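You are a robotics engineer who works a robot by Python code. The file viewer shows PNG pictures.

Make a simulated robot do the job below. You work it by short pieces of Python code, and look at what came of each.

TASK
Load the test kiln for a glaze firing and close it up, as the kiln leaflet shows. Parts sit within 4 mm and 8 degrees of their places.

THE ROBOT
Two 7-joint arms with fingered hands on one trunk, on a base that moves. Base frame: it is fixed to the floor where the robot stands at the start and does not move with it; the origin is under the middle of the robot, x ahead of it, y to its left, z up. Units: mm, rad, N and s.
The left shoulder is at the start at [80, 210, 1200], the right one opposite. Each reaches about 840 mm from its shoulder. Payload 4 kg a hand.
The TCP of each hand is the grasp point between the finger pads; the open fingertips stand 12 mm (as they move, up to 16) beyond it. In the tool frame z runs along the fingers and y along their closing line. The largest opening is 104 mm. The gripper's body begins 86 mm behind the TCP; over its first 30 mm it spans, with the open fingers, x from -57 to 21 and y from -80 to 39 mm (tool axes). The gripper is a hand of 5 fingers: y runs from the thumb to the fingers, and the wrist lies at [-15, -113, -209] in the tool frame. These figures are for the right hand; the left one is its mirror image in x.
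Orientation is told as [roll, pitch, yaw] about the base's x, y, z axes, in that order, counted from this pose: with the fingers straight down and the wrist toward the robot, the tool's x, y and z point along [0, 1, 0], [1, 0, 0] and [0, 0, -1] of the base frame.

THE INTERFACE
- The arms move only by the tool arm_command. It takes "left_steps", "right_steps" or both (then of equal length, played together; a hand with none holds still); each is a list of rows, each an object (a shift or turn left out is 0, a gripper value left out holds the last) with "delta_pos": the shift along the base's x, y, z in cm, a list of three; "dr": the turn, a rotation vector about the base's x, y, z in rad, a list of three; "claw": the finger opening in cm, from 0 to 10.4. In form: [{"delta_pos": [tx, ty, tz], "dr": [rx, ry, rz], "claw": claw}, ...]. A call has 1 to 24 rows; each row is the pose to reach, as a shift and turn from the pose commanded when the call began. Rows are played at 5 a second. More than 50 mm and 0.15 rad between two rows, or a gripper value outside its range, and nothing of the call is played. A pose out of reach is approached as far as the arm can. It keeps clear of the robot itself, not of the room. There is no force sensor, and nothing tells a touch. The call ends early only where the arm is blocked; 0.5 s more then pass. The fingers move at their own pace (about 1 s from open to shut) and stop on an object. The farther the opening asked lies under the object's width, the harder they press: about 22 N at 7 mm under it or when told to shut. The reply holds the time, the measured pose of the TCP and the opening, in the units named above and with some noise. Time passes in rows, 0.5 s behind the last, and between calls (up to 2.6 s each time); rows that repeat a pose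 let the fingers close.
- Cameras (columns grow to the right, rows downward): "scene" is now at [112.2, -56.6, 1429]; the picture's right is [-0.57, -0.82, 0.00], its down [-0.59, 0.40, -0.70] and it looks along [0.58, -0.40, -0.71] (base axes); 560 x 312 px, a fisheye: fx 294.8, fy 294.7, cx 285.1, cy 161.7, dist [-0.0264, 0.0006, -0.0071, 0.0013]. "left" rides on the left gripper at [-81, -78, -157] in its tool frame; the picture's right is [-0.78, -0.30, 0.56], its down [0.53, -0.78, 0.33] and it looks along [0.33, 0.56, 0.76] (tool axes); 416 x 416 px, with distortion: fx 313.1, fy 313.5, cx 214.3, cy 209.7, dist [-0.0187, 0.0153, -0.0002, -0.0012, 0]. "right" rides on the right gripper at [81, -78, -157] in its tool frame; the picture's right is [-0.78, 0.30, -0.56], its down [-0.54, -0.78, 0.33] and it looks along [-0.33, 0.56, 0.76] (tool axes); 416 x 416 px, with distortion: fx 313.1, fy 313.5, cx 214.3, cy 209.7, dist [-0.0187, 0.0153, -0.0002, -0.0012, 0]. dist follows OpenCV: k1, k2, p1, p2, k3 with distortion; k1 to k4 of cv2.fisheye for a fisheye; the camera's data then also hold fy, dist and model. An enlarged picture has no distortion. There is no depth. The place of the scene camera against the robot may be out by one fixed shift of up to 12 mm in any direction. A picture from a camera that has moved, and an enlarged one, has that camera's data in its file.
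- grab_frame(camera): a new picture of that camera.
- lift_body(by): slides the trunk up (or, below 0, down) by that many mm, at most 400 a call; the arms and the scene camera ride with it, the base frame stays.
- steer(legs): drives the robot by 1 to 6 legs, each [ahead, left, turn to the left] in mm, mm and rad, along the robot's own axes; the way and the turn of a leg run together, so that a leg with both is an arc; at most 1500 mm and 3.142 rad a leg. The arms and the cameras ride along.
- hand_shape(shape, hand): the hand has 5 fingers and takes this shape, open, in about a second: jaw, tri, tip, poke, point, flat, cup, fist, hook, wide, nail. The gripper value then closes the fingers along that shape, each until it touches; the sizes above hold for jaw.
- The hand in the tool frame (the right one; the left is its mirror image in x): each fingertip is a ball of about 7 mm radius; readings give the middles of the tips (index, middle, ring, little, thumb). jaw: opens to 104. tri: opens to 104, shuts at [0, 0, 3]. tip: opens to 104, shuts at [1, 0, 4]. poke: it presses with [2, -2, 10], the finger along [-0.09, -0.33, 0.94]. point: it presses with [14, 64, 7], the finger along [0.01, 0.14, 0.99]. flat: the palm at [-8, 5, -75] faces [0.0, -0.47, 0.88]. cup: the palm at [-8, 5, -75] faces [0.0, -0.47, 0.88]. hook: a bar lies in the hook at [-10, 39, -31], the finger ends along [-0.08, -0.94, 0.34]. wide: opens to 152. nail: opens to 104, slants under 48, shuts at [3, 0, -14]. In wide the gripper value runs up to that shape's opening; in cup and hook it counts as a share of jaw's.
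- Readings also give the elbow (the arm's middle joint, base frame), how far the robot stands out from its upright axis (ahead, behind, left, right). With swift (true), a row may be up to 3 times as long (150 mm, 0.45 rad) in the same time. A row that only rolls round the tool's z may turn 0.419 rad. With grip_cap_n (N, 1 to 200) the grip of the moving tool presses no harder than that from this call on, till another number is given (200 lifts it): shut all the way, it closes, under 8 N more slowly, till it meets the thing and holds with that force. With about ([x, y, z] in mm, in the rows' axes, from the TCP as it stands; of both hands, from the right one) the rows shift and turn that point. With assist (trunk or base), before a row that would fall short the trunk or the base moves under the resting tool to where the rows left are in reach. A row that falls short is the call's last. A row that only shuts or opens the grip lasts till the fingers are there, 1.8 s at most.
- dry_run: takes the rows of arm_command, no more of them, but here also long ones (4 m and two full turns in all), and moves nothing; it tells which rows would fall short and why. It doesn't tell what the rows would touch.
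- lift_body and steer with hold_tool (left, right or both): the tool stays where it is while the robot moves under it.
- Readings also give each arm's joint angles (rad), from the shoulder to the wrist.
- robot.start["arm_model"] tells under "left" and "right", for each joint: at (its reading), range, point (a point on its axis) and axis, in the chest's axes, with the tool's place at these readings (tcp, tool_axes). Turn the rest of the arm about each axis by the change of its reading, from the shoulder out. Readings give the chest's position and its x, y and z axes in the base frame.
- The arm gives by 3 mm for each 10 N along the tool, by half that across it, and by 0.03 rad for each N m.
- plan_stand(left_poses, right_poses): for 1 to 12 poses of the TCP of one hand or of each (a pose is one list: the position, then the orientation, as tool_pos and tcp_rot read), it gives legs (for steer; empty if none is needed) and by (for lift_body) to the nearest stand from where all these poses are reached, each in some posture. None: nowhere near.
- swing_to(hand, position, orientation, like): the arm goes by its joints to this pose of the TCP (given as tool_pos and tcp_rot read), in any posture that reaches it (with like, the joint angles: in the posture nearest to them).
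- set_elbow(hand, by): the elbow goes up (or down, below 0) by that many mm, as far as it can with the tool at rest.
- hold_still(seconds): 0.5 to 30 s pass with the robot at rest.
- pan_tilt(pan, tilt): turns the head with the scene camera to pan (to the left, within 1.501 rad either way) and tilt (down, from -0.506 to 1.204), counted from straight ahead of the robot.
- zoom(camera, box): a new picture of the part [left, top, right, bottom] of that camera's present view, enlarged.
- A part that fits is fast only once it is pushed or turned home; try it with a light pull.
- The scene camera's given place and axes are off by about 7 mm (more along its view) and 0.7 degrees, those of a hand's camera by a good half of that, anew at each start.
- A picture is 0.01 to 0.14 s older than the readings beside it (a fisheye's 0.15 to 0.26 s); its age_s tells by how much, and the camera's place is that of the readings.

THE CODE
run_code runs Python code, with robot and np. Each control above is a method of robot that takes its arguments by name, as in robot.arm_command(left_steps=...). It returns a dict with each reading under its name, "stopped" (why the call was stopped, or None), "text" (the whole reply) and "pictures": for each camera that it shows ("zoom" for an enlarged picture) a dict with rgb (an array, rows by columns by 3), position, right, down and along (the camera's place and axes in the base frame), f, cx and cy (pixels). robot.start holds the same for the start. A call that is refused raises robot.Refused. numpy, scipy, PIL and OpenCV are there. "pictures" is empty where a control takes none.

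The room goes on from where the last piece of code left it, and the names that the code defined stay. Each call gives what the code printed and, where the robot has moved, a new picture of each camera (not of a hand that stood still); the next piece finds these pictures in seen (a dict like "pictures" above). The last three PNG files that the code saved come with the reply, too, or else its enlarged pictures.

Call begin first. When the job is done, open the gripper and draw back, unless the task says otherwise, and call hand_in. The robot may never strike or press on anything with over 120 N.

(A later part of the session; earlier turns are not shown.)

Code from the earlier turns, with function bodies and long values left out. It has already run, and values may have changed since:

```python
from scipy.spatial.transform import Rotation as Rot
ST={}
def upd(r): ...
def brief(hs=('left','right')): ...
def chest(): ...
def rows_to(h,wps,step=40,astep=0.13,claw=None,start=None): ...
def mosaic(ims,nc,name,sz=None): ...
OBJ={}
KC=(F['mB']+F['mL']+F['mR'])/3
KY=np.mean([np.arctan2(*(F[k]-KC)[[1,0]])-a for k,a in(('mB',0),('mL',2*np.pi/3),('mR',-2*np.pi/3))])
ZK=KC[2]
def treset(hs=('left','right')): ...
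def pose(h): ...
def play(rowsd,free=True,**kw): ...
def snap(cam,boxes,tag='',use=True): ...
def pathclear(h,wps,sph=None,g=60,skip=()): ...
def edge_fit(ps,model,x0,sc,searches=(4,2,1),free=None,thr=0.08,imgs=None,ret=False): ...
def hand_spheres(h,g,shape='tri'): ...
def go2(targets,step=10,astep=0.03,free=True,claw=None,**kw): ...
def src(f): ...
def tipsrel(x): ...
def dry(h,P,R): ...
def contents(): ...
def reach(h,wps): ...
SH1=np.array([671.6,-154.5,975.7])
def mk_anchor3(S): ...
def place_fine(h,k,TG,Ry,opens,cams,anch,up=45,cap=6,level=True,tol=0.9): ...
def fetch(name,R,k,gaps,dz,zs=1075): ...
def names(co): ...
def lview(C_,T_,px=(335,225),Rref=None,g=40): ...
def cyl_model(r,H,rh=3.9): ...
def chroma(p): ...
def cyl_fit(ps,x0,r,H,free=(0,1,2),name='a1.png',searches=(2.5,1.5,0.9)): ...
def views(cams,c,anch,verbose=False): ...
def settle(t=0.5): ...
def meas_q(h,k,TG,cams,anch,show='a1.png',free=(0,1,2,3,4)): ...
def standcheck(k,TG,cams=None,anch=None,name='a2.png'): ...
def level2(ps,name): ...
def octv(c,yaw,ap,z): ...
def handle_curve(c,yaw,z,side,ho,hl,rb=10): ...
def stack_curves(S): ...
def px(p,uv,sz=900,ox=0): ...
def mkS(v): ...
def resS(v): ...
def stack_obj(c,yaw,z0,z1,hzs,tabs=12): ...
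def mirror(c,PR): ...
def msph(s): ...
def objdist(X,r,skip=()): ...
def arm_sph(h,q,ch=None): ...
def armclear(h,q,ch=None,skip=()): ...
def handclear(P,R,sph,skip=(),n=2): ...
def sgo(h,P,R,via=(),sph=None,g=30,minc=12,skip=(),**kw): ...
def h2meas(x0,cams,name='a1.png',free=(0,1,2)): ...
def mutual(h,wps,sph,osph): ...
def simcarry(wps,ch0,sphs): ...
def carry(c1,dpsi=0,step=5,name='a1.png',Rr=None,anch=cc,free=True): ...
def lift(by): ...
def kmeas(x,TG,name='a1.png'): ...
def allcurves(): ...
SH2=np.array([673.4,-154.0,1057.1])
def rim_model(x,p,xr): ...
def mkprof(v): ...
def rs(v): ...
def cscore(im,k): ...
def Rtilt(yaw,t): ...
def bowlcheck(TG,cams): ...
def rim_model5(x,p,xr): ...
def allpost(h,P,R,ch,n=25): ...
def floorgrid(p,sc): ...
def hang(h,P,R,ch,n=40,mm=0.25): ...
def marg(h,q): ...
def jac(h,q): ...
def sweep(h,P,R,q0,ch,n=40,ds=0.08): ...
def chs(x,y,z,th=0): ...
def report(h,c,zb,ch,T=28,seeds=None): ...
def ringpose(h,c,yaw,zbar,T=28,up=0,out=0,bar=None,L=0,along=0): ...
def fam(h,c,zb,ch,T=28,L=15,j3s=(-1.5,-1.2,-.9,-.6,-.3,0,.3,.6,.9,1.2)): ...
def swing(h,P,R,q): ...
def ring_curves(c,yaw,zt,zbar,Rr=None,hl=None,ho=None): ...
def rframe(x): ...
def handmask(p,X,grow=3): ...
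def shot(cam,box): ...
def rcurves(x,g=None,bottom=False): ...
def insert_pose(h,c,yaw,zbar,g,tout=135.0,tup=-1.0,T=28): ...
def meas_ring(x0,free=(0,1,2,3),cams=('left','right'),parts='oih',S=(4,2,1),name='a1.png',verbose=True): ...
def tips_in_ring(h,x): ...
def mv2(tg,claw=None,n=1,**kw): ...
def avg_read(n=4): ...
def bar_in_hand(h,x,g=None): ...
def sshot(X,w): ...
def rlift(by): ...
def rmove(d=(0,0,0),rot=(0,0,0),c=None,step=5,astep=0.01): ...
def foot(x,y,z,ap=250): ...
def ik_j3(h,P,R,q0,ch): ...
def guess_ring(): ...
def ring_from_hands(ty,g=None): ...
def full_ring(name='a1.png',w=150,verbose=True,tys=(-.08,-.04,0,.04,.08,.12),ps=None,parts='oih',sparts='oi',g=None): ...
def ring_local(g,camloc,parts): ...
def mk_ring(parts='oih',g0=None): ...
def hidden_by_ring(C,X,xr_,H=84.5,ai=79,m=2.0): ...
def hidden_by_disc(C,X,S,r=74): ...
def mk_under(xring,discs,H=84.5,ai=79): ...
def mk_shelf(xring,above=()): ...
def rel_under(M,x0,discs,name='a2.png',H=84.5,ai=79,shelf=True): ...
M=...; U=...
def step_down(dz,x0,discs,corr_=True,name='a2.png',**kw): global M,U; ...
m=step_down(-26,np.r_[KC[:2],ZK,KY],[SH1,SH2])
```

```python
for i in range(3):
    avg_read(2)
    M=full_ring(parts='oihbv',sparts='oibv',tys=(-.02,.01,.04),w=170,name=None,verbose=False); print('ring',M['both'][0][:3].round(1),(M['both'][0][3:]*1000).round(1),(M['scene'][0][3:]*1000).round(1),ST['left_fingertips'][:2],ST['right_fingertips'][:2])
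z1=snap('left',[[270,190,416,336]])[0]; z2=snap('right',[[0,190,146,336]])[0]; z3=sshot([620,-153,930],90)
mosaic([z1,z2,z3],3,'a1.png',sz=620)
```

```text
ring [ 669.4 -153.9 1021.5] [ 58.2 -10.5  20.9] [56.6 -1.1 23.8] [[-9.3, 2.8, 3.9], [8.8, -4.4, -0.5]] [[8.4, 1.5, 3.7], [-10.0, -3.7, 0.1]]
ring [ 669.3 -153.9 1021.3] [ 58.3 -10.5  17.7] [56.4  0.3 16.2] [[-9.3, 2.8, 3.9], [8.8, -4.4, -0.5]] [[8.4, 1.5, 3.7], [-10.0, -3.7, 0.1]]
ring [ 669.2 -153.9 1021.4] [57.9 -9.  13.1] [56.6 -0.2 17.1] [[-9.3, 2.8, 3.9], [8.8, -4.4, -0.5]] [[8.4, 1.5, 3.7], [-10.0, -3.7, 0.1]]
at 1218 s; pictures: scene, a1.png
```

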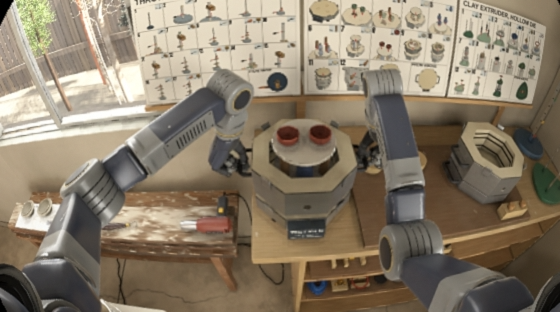

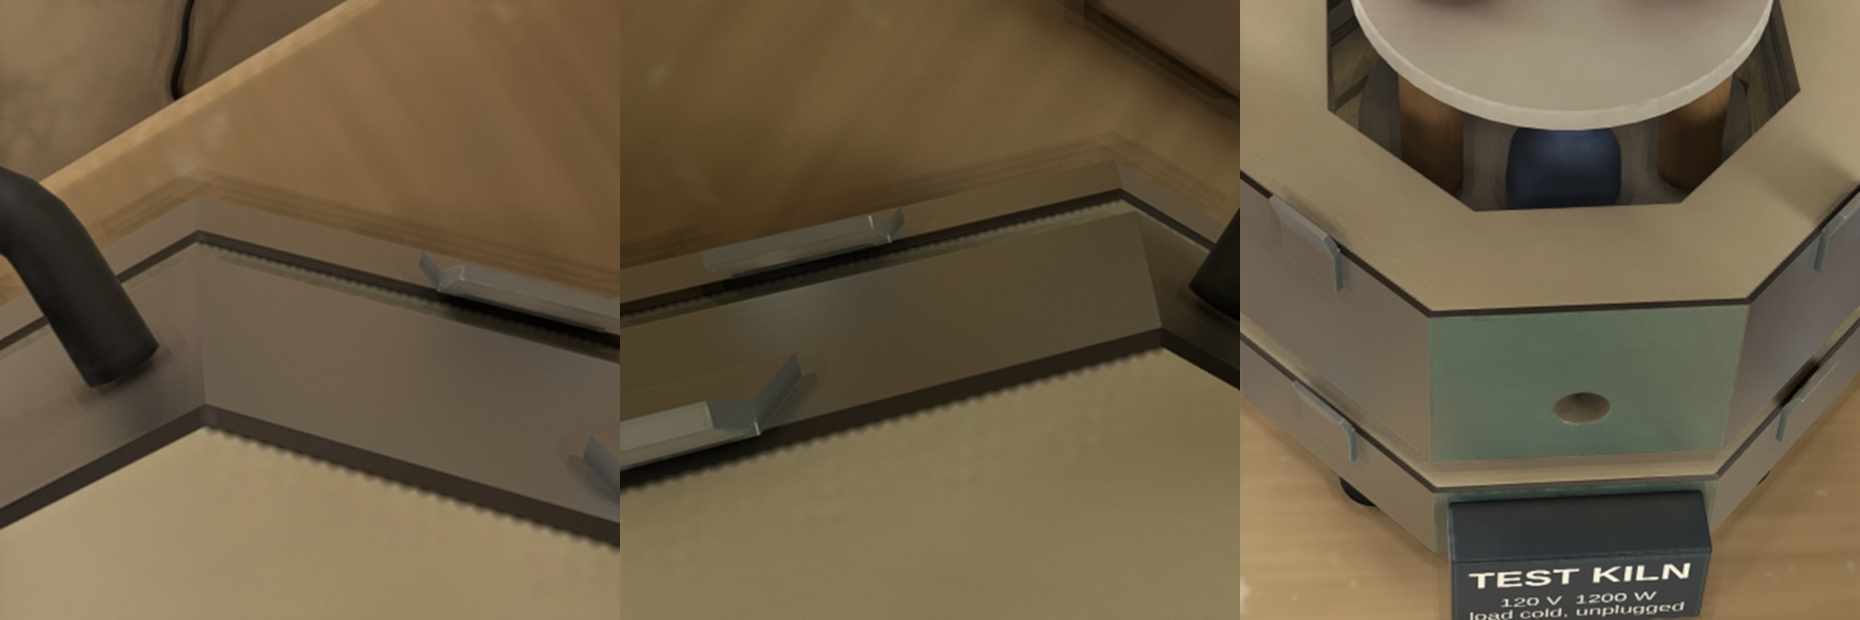

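```python
U=rel_under(M,np.r_[KC[:2],ZK,KY],[SH1,SH2],name=None); m=U['scene']
rmove((m[0]*0.8,m[1]*0.5,0),rot=(0,-0.006,0.003)); settle(1.0)
rmove((0,0,-10),step=2); avg_read(2)
M=full_ring(parts='oihbv',sparts='oibv',tys=(-.02,.01),w=170,name=None)
z1=snap('left',[[270,190,416,336]])[0]; z2=snap('right',[[0,190,146,336]])[0]; z3=sshot([620,-153,930],90)
mosaic([z1,z2,z3],3,'a1.png',sz=620); brief()
```

```text
left under [ 670.6 -154.2  919.4] 62.8 (0, 0, []) -> move [ 1.7 -1.1] yaw 1.8 height 17.5 
right under [ 670.4 -152.4  919.4] 69.3 (0, 0, []) -> move [2.4 2.3] yaw 12.1 height 17.2 
scene under [ 671.  -154.8  919.4] 60.1 (44, 58, [58]) -> move [ 1.5 -0.4] yaw 3.5 height 18.8 shelf [ 673.9 -154.7 1057.1] (124, 164, [164]) rel [ 4.4 -0.4]
hands [ 670.1 -153.8 1012.2] [ 56.1   1.4 -10.1] (171, 207, [91, 116])
scene [ 671.4 -154.2 1013.3] [58.8  2.2  4.7] (255, 313, [313])
left [ 671.3 -153.8 1011.9] [ 69.6  10.2 -18.8] (90, 91, [91]) bar [ -4.4   0.9 -12.3]
right [ 670.2 -153.9 1011.3] [ 57.  -15.8 -12.1] (108, 117, [117]) bar [  0.5  -0.1 -12.8]
left [658.2, -11.5, 972.6] [-0.054, 0.495, 1.623] gap 0.0 q [0.323, 1.189, -1.288, 1.112, 0.96, -1.707, 2.354] elb [413.4, 194.5, 1184.3]
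right [678.6, -297.8, 972.1] [0.037, 0.493, -1.483] gap 0.3 q [-0.051, 0.878, -0.031, 1.037, -0.136, -1.873, 1.532] elb [377.7, -320.2, 1093.3]
t 1221.7 base [75.7, -116.1, -0.001] chest [81.1, -121.1, 1298.9] stopped None
at 1222 s; pictures: scene, right, left, a1.png
```

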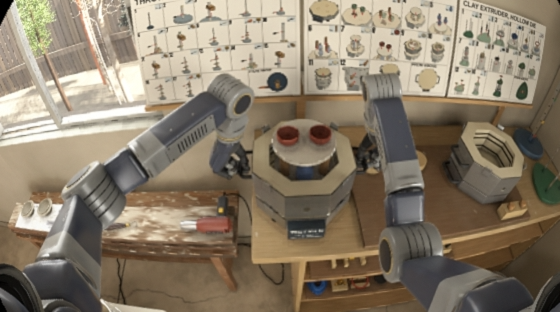

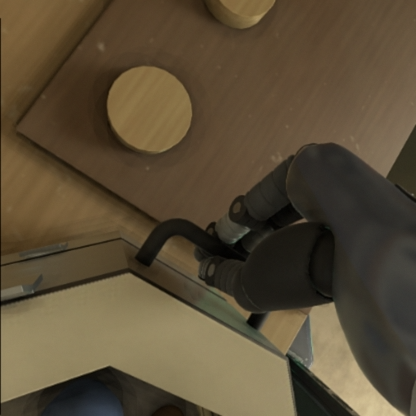

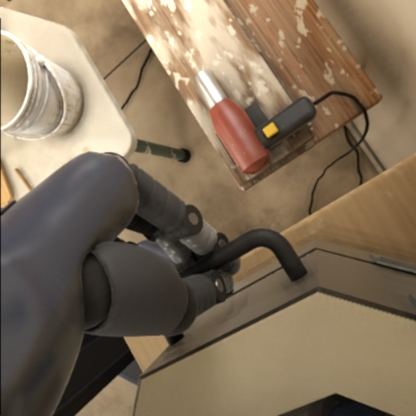

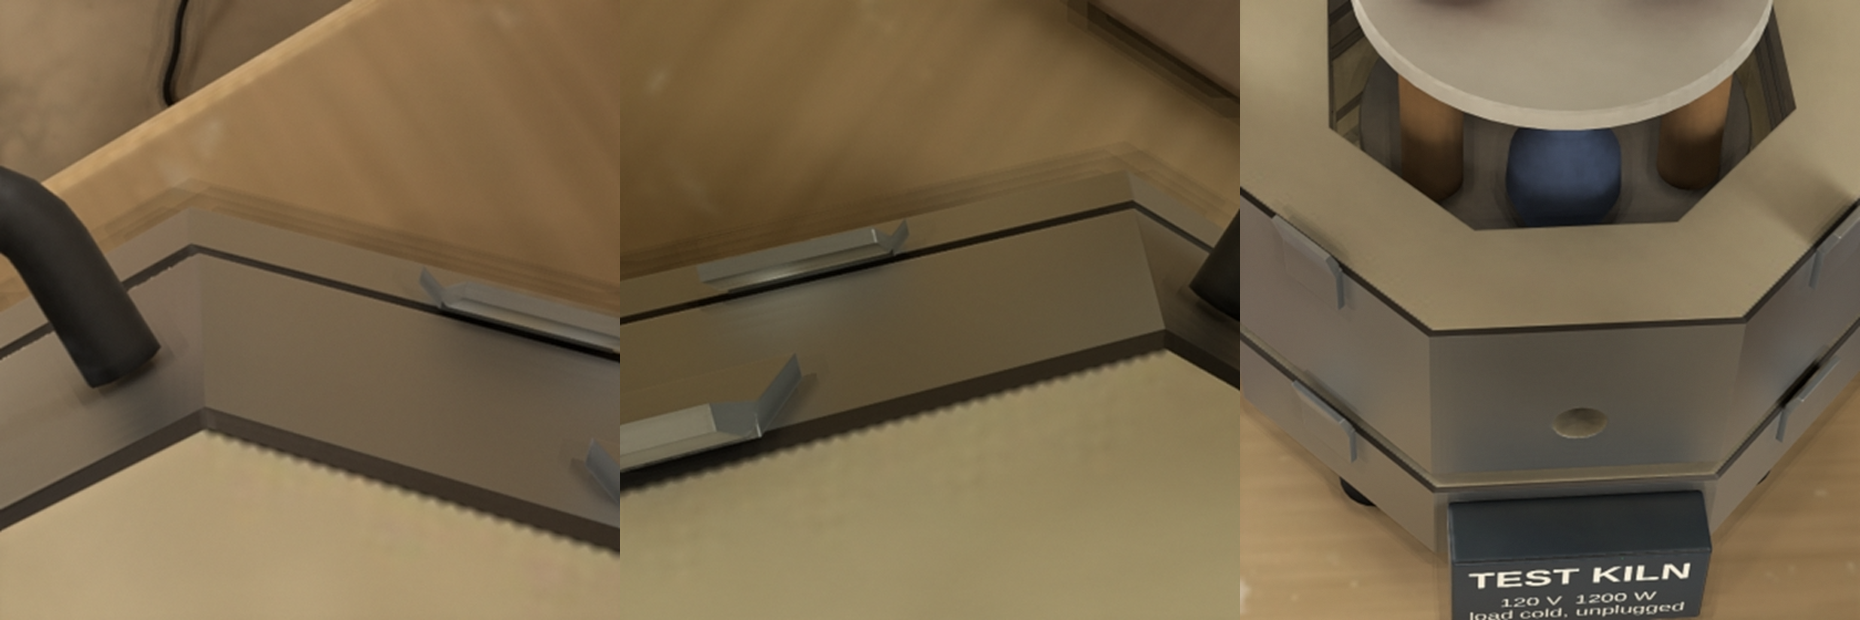

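```python
rmove((0,0,-11),step=1.5); avg_read(2)
M=full_ring(parts='oih',sparts='oiv',tys=(-.01,.01),w=170,name=None)
z1=snap('left',[[270,190,416,336]])[0]; z2=snap('right',[[0,190,146,336]])[0]; z3=sshot([620,-153,930],90)
mosaic([z1,z2,z3],3,'a1.png',sz=620); brief()
for h in('left','right'): print(h,tips_in_ring(h,M[h][0]).tolist())
```

```text
hands [ 669.9 -153.2 1003.8] [52.4 -3.3 -4.4] (135, 142, [64, 78])
scene [ 671.8 -154.5 1004.6] [55.7  1.7  4.4] (243, 271, [271])
left [ 671.1 -153.5 1002.7] [ 64.    6.  -16.8] (63, 64, [64]) bar [ -4.5   0.7 -12.5]
right [ 670.3 -153.2 1003.7] [ 47.8  -3.5 -14.8] (76, 76, [76]) bar [  0.3  -0.1 -12. ]
left [658.9, -11.4, 962.7] [-0.055, 0.493, 1.618] gap 0.0 q [0.318, 1.175, -1.293, 1.094, 0.948, -1.688, 2.347] elb [409.4, 195.1, 1180.2]
right [677.5, -296.4, 963.4] [0.037, 0.493, -1.483] gap 0.3 q [-0.051, 0.866, -0.031, 1.025, -0.136, -1.85, 1.536] elb [373.1, -321.3, 1089.6]
t 1224.6 base [75.7, -116.1, -0.001] chest [82.0, -121.1, 1299.4] stopped None
left [[6.3, 142.5, -15.1], [-12.9, 138.9, -8.5], [-3.2, 137.0, -10.2]]
right [[8.3, 143.0, -14.4], [-10.3, 139.4, -8.9], [1.0, 136.8, -10.4]]
at 1225 s; pictures: scene, right, left, a1.png
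```

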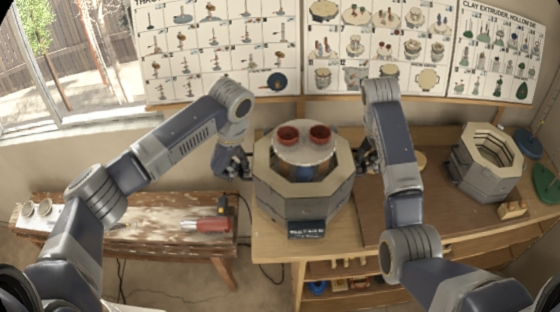

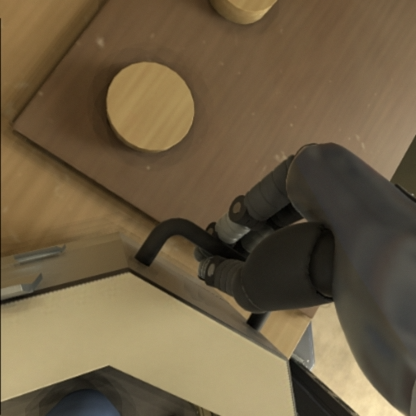

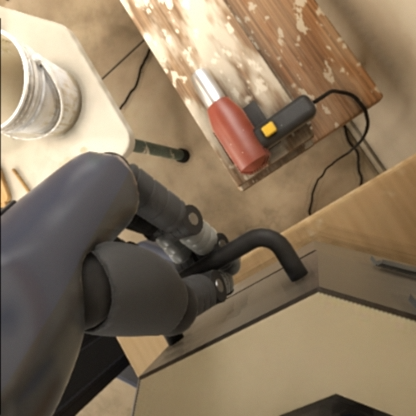

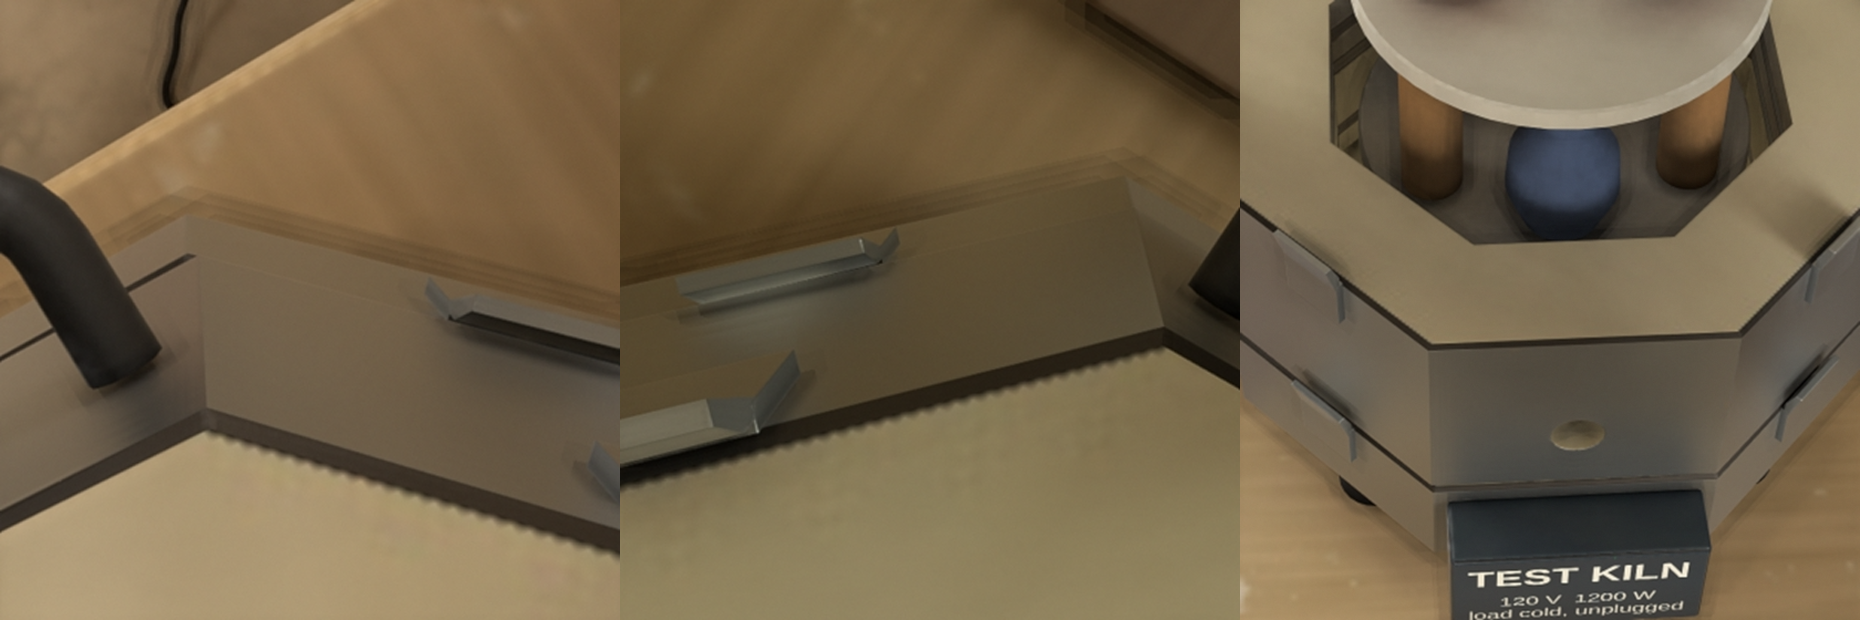

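```python
rmove((0,0,-1.0))
play({'left':[{'claw':0.8}]*3,'right':[{'claw':0.8}]*3}); avg_read(2)
XR1=np.r_[671.0,-153.7,1003.9,0.056,0,0]
M=meas_ring(XR1,name=None,S=(3,1.5,0.8))
for h in M: print(h,tips_in_ring(h,M[h][0]).tolist())
for g_,tup in((15,-4),(21.5,-2)):
    tg={h:insert_pose(h,M[h][0][:2],0.058,M[h][0][2]-30,g_,tout=135.3,tup=tup) for h in M}
    tg={h:(tg[h][0],pose(h)[1]) for h in M}; print([(tg[h][0]-pose(h)[0]).round(1) for h in M])
    mv2(tg,claw=g_,n=1); avg_read(2)
    M=meas_ring(XR1,name='a1.png',S=(3,1.5,0.8))
    for h in M: print(h,tips_in_ring(h,M[h][0]).tolist())
```

```text
left [ 670.4 -154.  1004. ] [54.5  0.   0. ] (70, 70, [70])
right [ 670.4 -153.3 1004.3] [53.6  0.   0. ] (82, 82, [82])
left [[5.0, 150.2, -22.2], [-12.1, 150.2, -23.5], [-3.2, 131.0, -10.8]]
right [[10.2, 151.2, -21.8], [-8.7, 152.5, -22.1], [1.0, 131.3, -10.5]]
[array([2.5, 7.3, 5.6]), array([ 0.3, -6. ,  5.5])]
left [ 670.4 -153.2 1005.2] [54.7  0.   0. ] (61, 61, [61])
right [ 670.3 -153.5 1003.9] [53.2  0.   0. ] (83, 83, [83])
left [[7.3, 160.4, -18.0], [-10.2, 160.9, -19.3], [-1.3, 134.2, -3.4]]
right [[9.8, 159.8, -18.9], [-7.4, 161.1, -20.1], [0.4, 134.8, -4.8]]
[array([0.3, 2.7, 0.9]), array([ 0.1, -3.1,  1.5])]
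left [ 669.7 -154.  1004.9] [53.8  0.   0. ] (61, 61, [61])
right [ 670.7 -154.  1004.6] [54.4  0.   0. ] (84, 84, [84])
left [[9.3, 165.9, -20.1], [-9.2, 166.6, -20.9], [-0.2, 134.2, -2.1]]
right [[10.3, 167.1, -19.0], [-7.5, 166.8, -20.3], [-0.3, 134.3, -1.4]]
at 1232 s; pictures: scene, right, left, a1.png
```

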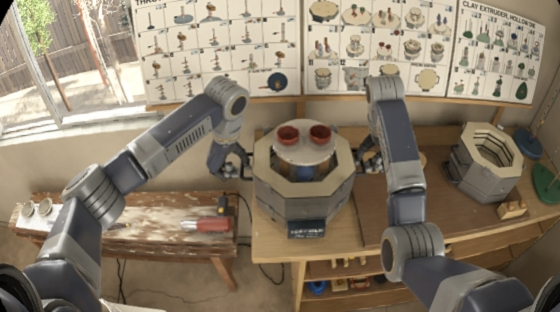

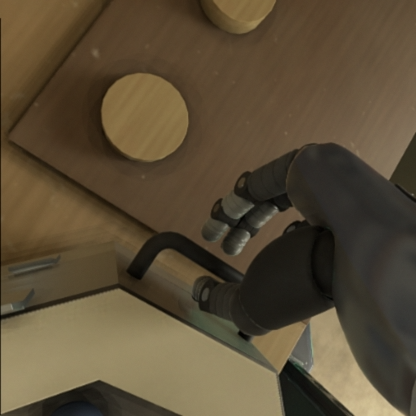

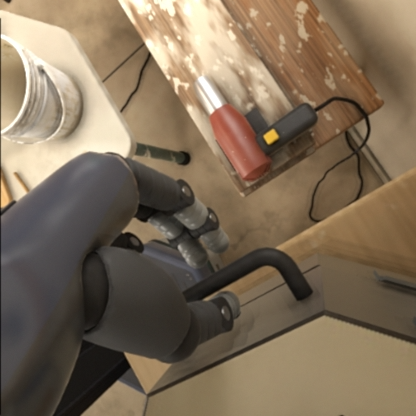

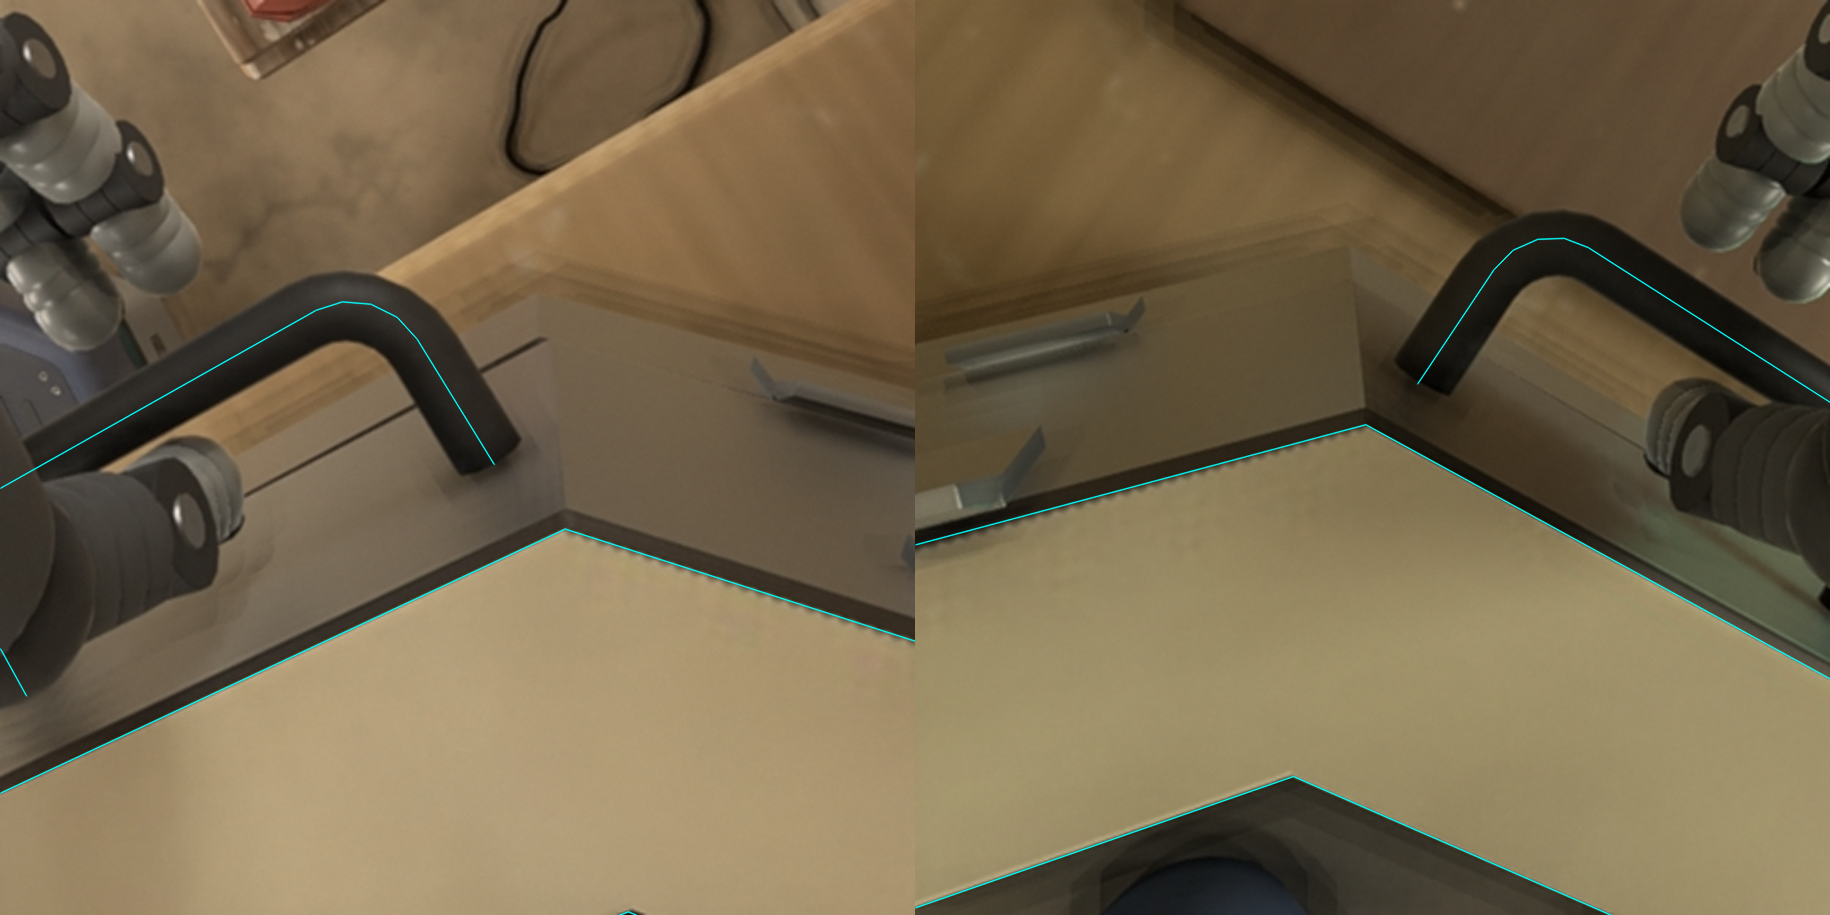

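```python
rlift(45); rlift(115); avg_read(2); brief()
pl=shot('left',[176,176,416,416]); pr=shot('right',[0,176,240,416]); pS=sshot([671,-153,990],130)
for nm,p in(('l',pl),('r',pr),('s',pS)):
    x,i=edge_fit([p],mk_under(np.r_[0,0,-500.,0,0,0],[SH2]),np.r_[671,-153.7,1004,0.056],[2,2,2,.015],(4,2,1),free=[0,1,3],thr=0.06); print(nm,x,i)
xs,j=edge_fit([pS],mk_shelf(np.r_[0,0,-500.,0,0,0]),np.array(SH2,float),[2,2,2],(4,2,1),free=[0,1],thr=0.05); print('shelf',xs,j)
mosaic([pl,pr,pS],3,'a1.png',sz=620)
```

```text
left [661.8, -1.4, 1126.5] [-0.056, 0.494, 1.619] gap 20.9 q [0.337, 1.187, -1.295, 1.089, 0.958, -1.686, 2.325] elb [410.2, 199.1, 1342.6]
right [679.5, -306.0, 1126.9] [0.038, 0.493, -1.483] gap 20.6 q [-0.03, 0.876, -0.031, 1.019, -0.134, -1.852, 1.517] elb [371.1, -321.9, 1252.0]
t 1235.9 base [75.7, -116.1, -0.001] chest [81.9, -119.6, 1459.0] stopped None
l [ 670.486 -154.073 1004.       0.056] (46, 52, [52])
r [ 670.239 -153.5   1004.       0.054] (60, 61, [61])
s [ 671.853 -154.527 1004.       0.056] (154, 158, [158])
shelf [ 673.389 -154.613 1057.1  ] (129, 158, [158])
at 1236 s; pictures: scene, right, left, a1.png
```

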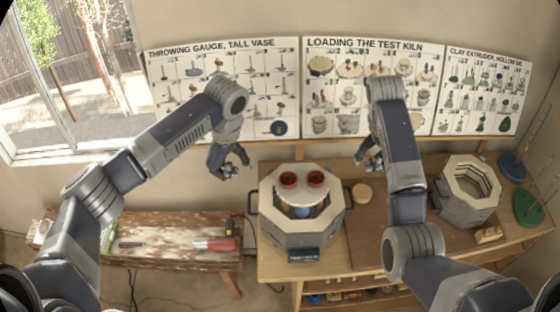

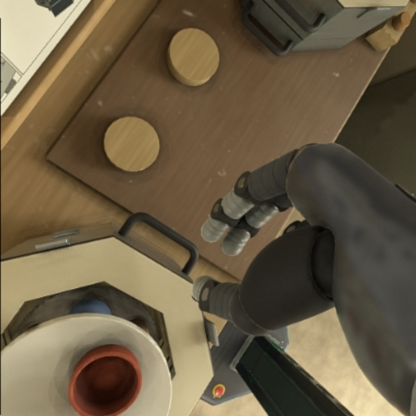

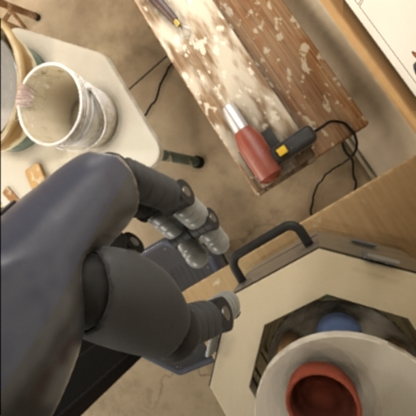

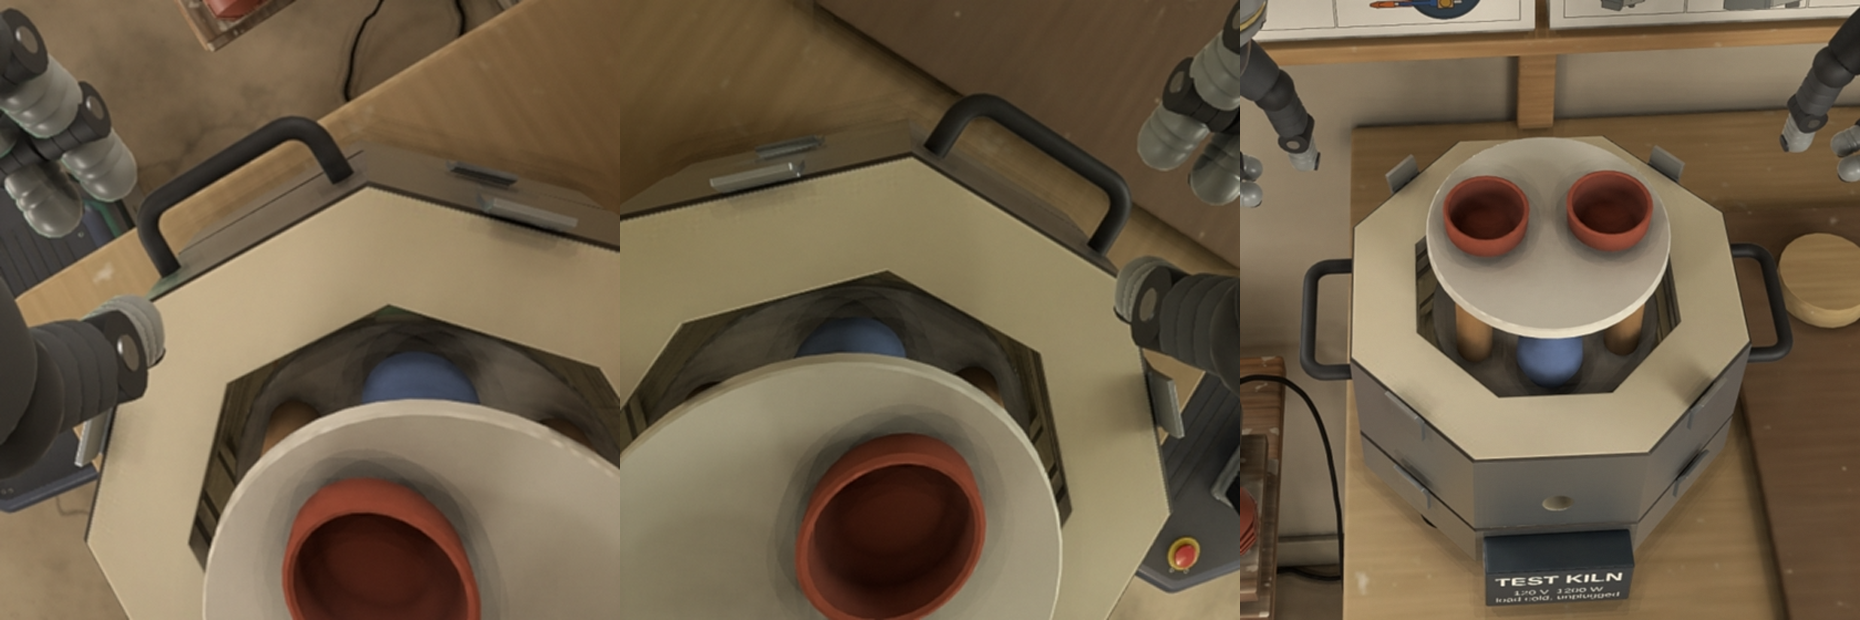

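```python
OBJ['rings']=stack_obj((730,-759),0.062,860,986.3,[882,956.3]); OBJ['ring1']=stack_obj((671,-153.7),0.056,919,1004,[974])
def to_stack(zbar_now,g=21.5):
    b=np.array(ST['robot x, y, heading'])
    r=upd(robot.steer(legs=[[0,float(-352-b[1]),0]])); assert not r['stopped']; settle(); treset()
    b=np.array(ST['robot x, y, heading']); c=np.array([730.,-759.])+b[:2]-[240,-452.6]
    tg={h:insert_pose(h,c,0.062+b[2],zbar_now,g) for h in('left','right')}
    for h in tg:
        pc=pathclear(h,[tg[h]],g=22); print(h,tg[h][0].round(0),pc); assert pc[0]>15 and reach(h,[tg[h]])
    go2([tg],step=20); brief()
    r=upd(robot.steer(legs=[[float(240-b[0]),0,0]])); assert not r['stopped']; b=np.array(ST['robot x, y, heading']); treset(); brief()
    r=upd(robot.steer(legs=[[float(240-b[0]),float(-452-b[1]),float(-b[2])]])); assert not r['stopped']; avg_read(2); brief()
    for h in tg: print(armclear(h,np.array(ST[h+'_joint angles'])))
rlift(4)
to_stack(1463-362)
upd(robot.pan_tilt(pan=-0.6,tilt=0.95)); settle()
```

```text
left [ 562. -515. 1094.] (35.5, 'bR')
Traceback (most recent call last):
  File "code249", line 14, in <module>
    to_stack(1463-362)
    ~~~~~~~~^^^^^^^^^^
  File "code249", line 8, in to_stack
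    pc=pathclear(h,[tg[h]],g=22); print(h,tg[h][0].round(0),pc); assert pc[0]>15 and reach(h,[tg[h]])
                                                                        ^^^^^^^^^^^^^^^^^^^^^^^^^^^^^
AssertionError
at 1239 s; pictures: scene, right, left
```

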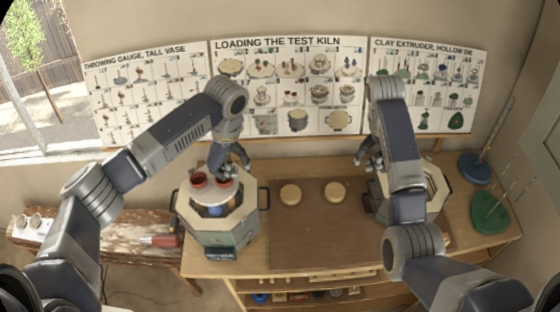

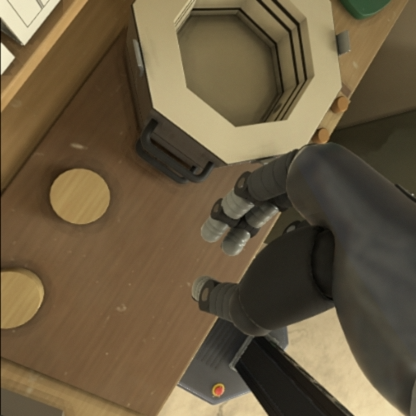

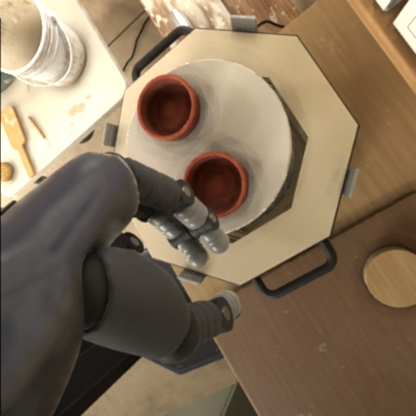

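```python
def reach2(tg,n=8,verbose=False):
    rows={}
    for h in tg:
        P0,R0_=pose(h); v=Rot.from_matrix(tg[h][1]@R0_.T).as_rotvec(); d=tg[h][0]-P0
        rows[h+'_steps']=[dict(delta_pos=list(d*i/n/10),dr=list(v*i/n)) for i in range(1,n+1)]
    t=robot.dry_run(**rows)['text']; ok='every row is in reach' in t
    if verbose or not ok: print(t[:600])
    return ok
b=np.array(ST['robot x, y, heading']); c=np.array([730.,-759.])+b[:2]-[240,-452.6]
tg={h:insert_pose(h,c,0.062+b[2],1463-362,21.5) for h in('left','right')}
print(robot.dry_run(left_steps=rows_to('left',[tg['left']],60,0.25))['text'][:500])
print(reach2(tg,verbose=True))
```

```text
left hand would fall short: row 5 (row 5: the arm would meet the other arm; short by 42.0 mm and 0.0 rad; the last pose is in reach with the trunk moved by -300.0 mm; with assist the robot looks for a place from which the rows are in reach)
left fingertips at the last pose, as now bent (base frame): [[569.0, -503.0, 1082.0], [551.0, -504.0, 1082.0], [535.0, -499.0, 1146.0], [524.0, -497.0, 1153.0], [562.0, -535.0, 1101.0]]
every row is in reach
left fingertips at the last pose, as now bent (base frame): [[569.0, -503.0, 1082.0], [551.0, -504.0, 1082.0], [535.0, -499.0, 1146.0], [524.0, -497.0, 1153.0], [562.0, -535.0, 1101.0]]
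right fingertips at the last pose, as now bent (base frame): [[590.0, -834.0, 1082.0], [572.0, -835.0, 1082.0], [556.0, -841.0, 1146.0], [545.0, -844.0, 1153.0], [579.0, -802.0, 1101.0]]
True
at 1239 s; pictures: scene
```

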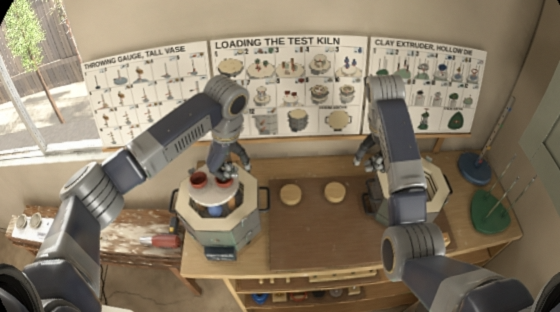

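```python
def to_stack2(zbar_now,g=21.5):
    b=np.array(ST['robot x, y, heading']); c=np.array([730.,-759.])+b[:2]-[240,-452.6]
    tg={h:insert_pose(h,c,0.062+b[2],zbar_now,g) for h in('left','right')}
    for h in tg:
        pc=pathclear(h,[tg[h]],g=22); print(h,tg[h][0].round(0),pc); assert pc[0]>15
    assert reach2(tg)
    go2([tg],step=20); brief()
    assert ST['right_elbow'][1]>-720
    r=upd(robot.steer(legs=[[float(243-b[0]),0,0]])); assert not r['stopped']; b=np.array(ST['robot x, y, heading']); treset()
    r=upd(robot.steer(legs=[[float(240-b[0]),float(-451-b[1]),float(-b[2])]])); assert not r['stopped']; avg_read(2); brief()
    for h in tg: print(armclear(h,np.array(ST[h+'_joint angles'])))
to_stack2(1463-362)
upd(robot.pan_tilt(pan=-0.6,tilt=0.95)); settle()
XS2=np.r_[730,-759,986.4,0.062,0,0]
M=meas_ring(XS2,parts='oih',S=(6,3,1.5,0.8))
for h in M: print(h,tips_in_ring(h,M[h][0]).tolist())
```

```text
left [ 562. -515. 1094.] (35.5, 'bR')
right [ 580. -819. 1094.] (85.9, 'cabinet')
left [562.4, -517.6, 1096.0] [0.004, 0.484, 1.629] gap 21.4 q [-0.417, 1.196, -1.215, 0.707, 0.997, -1.646, 2.7] elb [416.5, -248.8, 1346.8]
right [580.3, -820.5, 1092.1] [-0.004, 0.495, -1.511] gap 20.6 q [0.518, 0.759, 0.047, 1.089, -0.159, -1.756, 0.916] elb [318.3, -665.8, 1230.3]
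t 1243.0 base [80.9, -360.8, -0.001] chest [80.9, -365.4, 1463.6] stopped None
left [728.3, -602.1, 1095.7] [0.003, 0.486, 1.638] gap 21.4 q [-0.421, 1.197, -1.213, 0.702, 0.997, -1.646, 2.698] elb [576.0, -332.4, 1348.2]
right [748.8, -903.2, 1092.2] [-0.003, 0.493, -1.501] gap 20.6 q [0.518, 0.763, 0.047, 1.086, -0.161, -1.756, 0.915] elb [488.4, -750.9, 1232.7]
t 1248.0 base [242.4, -452.9, 0.011] chest [244.3, -451.6, 1463.4] stopped None
(145, 'leaflet')
(42, 'cabinet')
left [ 729.3 -758.7  985.8] [63.5  0.   0. ] (136, 149, [149])
right [ 729.4 -758.6  986.2] [63.3  0.   0. ] (171, 180, [180])
left [[17.8, 168.7, 127.2], [-0.8, 169.7, 127.4], [8.6, 137.0, 145.5]]
right [[19.4, 160.7, 124.3], [1.6, 160.3, 123.7], [9.8, 127.9, 142.4]]
at 1250 s; pictures: scene, right, left, a1.png
```

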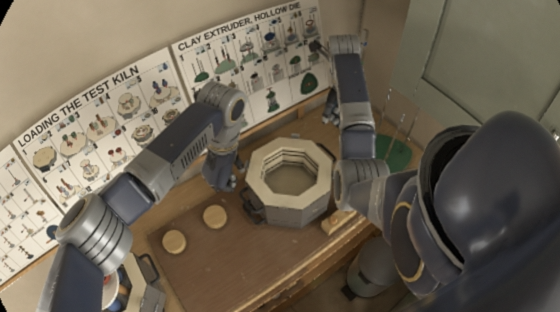

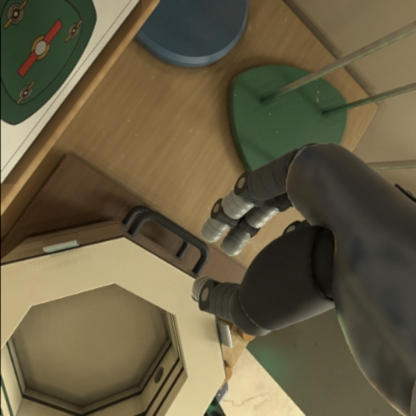

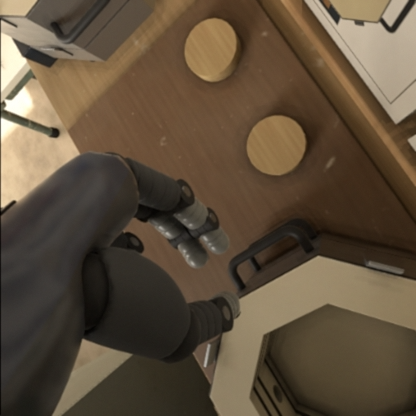

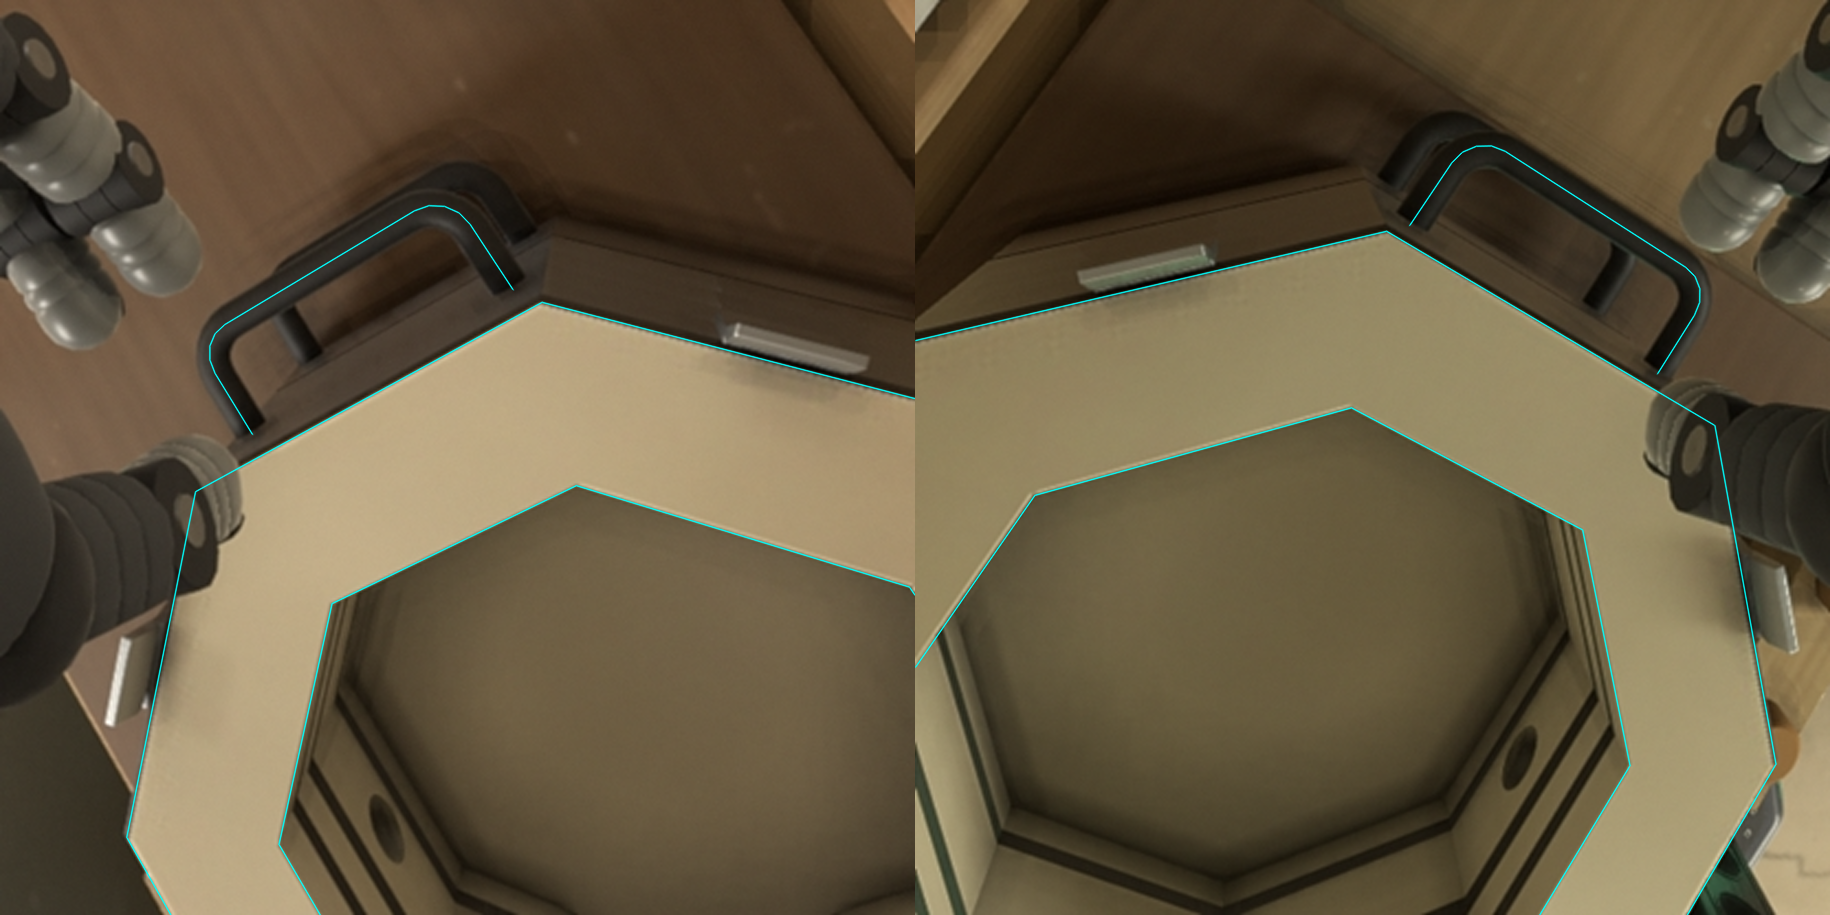

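```python
yr=0.063
tg={h:insert_pose(h,M[h][0][:2],yr,M[h][0][2]-30,21.5,tout=135.3,tup=143) for h in M}
for h in tg:
    P,R=insert_pose(h,M[h][0][:2],yr,M[h][0][2]-30,21.5,tout=135.3,tup=-8); print(h,handclear(P,R,hand_spheres(h,22),skip=('rings',)),armclear(h,np.array(ST[h+'_joint angles']),(chest()[0]-[0,0,146],chest()[1])))
go2([tg],step=6); rlift(-118); avg_read(2)
M=meas_ring(XS2,name=None)
for h in M: print(h,tips_in_ring(h,M[h][0]).tolist())
tg={h:insert_pose(h,M[h][0][:2],yr,M[h][0][2]-30,21.5,tout=135.0,tup=-1) for h in M}; print([(tg[h][0]-pose(h)[0]).round(1) for h in M])
assert all(np.linalg.norm((tg[h][0]-pose(h)[0])[:2])<3.5 for h in M)
mv2(tg,n=6); avg_read(2)
M=meas_ring(XS2)
for h in M: print(h,tips_in_ring(h,M[h][0]).tolist())
```

```text
left [(23, 'leaflet'), (59, 'stand2')] (107, 'leaflet')
right [(23, 'leaflet'), (55, 'cabinet')] (68, 'cabinet')
left [ 729.1 -758.4  986.8] [64.7  0.   0. ] (90, 95, [95])
right [ 729.  -758.9  988. ] [61.9  0.   0. ] (100, 100, [100])
left [[9.9, 165.4, 7.7], [-8.6, 166.5, 7.8], [0.6, 133.9, 26.1]]
right [[7.7, 167.5, 8.5], [-10.1, 167.0, 7.8], [-1.8, 134.6, 26.4]]
[array([ -0.1,   0.2, -26.7]), array([  1.2,   0.4, -26.9])]
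left [ 729.2 -757.9  986. ] [61.8  0.   0. ] (58, 59, [59])
right [ 729.9 -757.9  986.5] [60.7  0.   0. ] (82, 82, [82])
left [[9.6, 166.1, -19.0], [-8.9, 167.2, -18.8], [0.3, 134.5, -0.6]]
right [[7.9, 167.7, -18.9], [-9.9, 167.2, -19.5], [-1.6, 134.8, -1.0]]
at 1258 s; pictures: scene, right, left, a1.png
```

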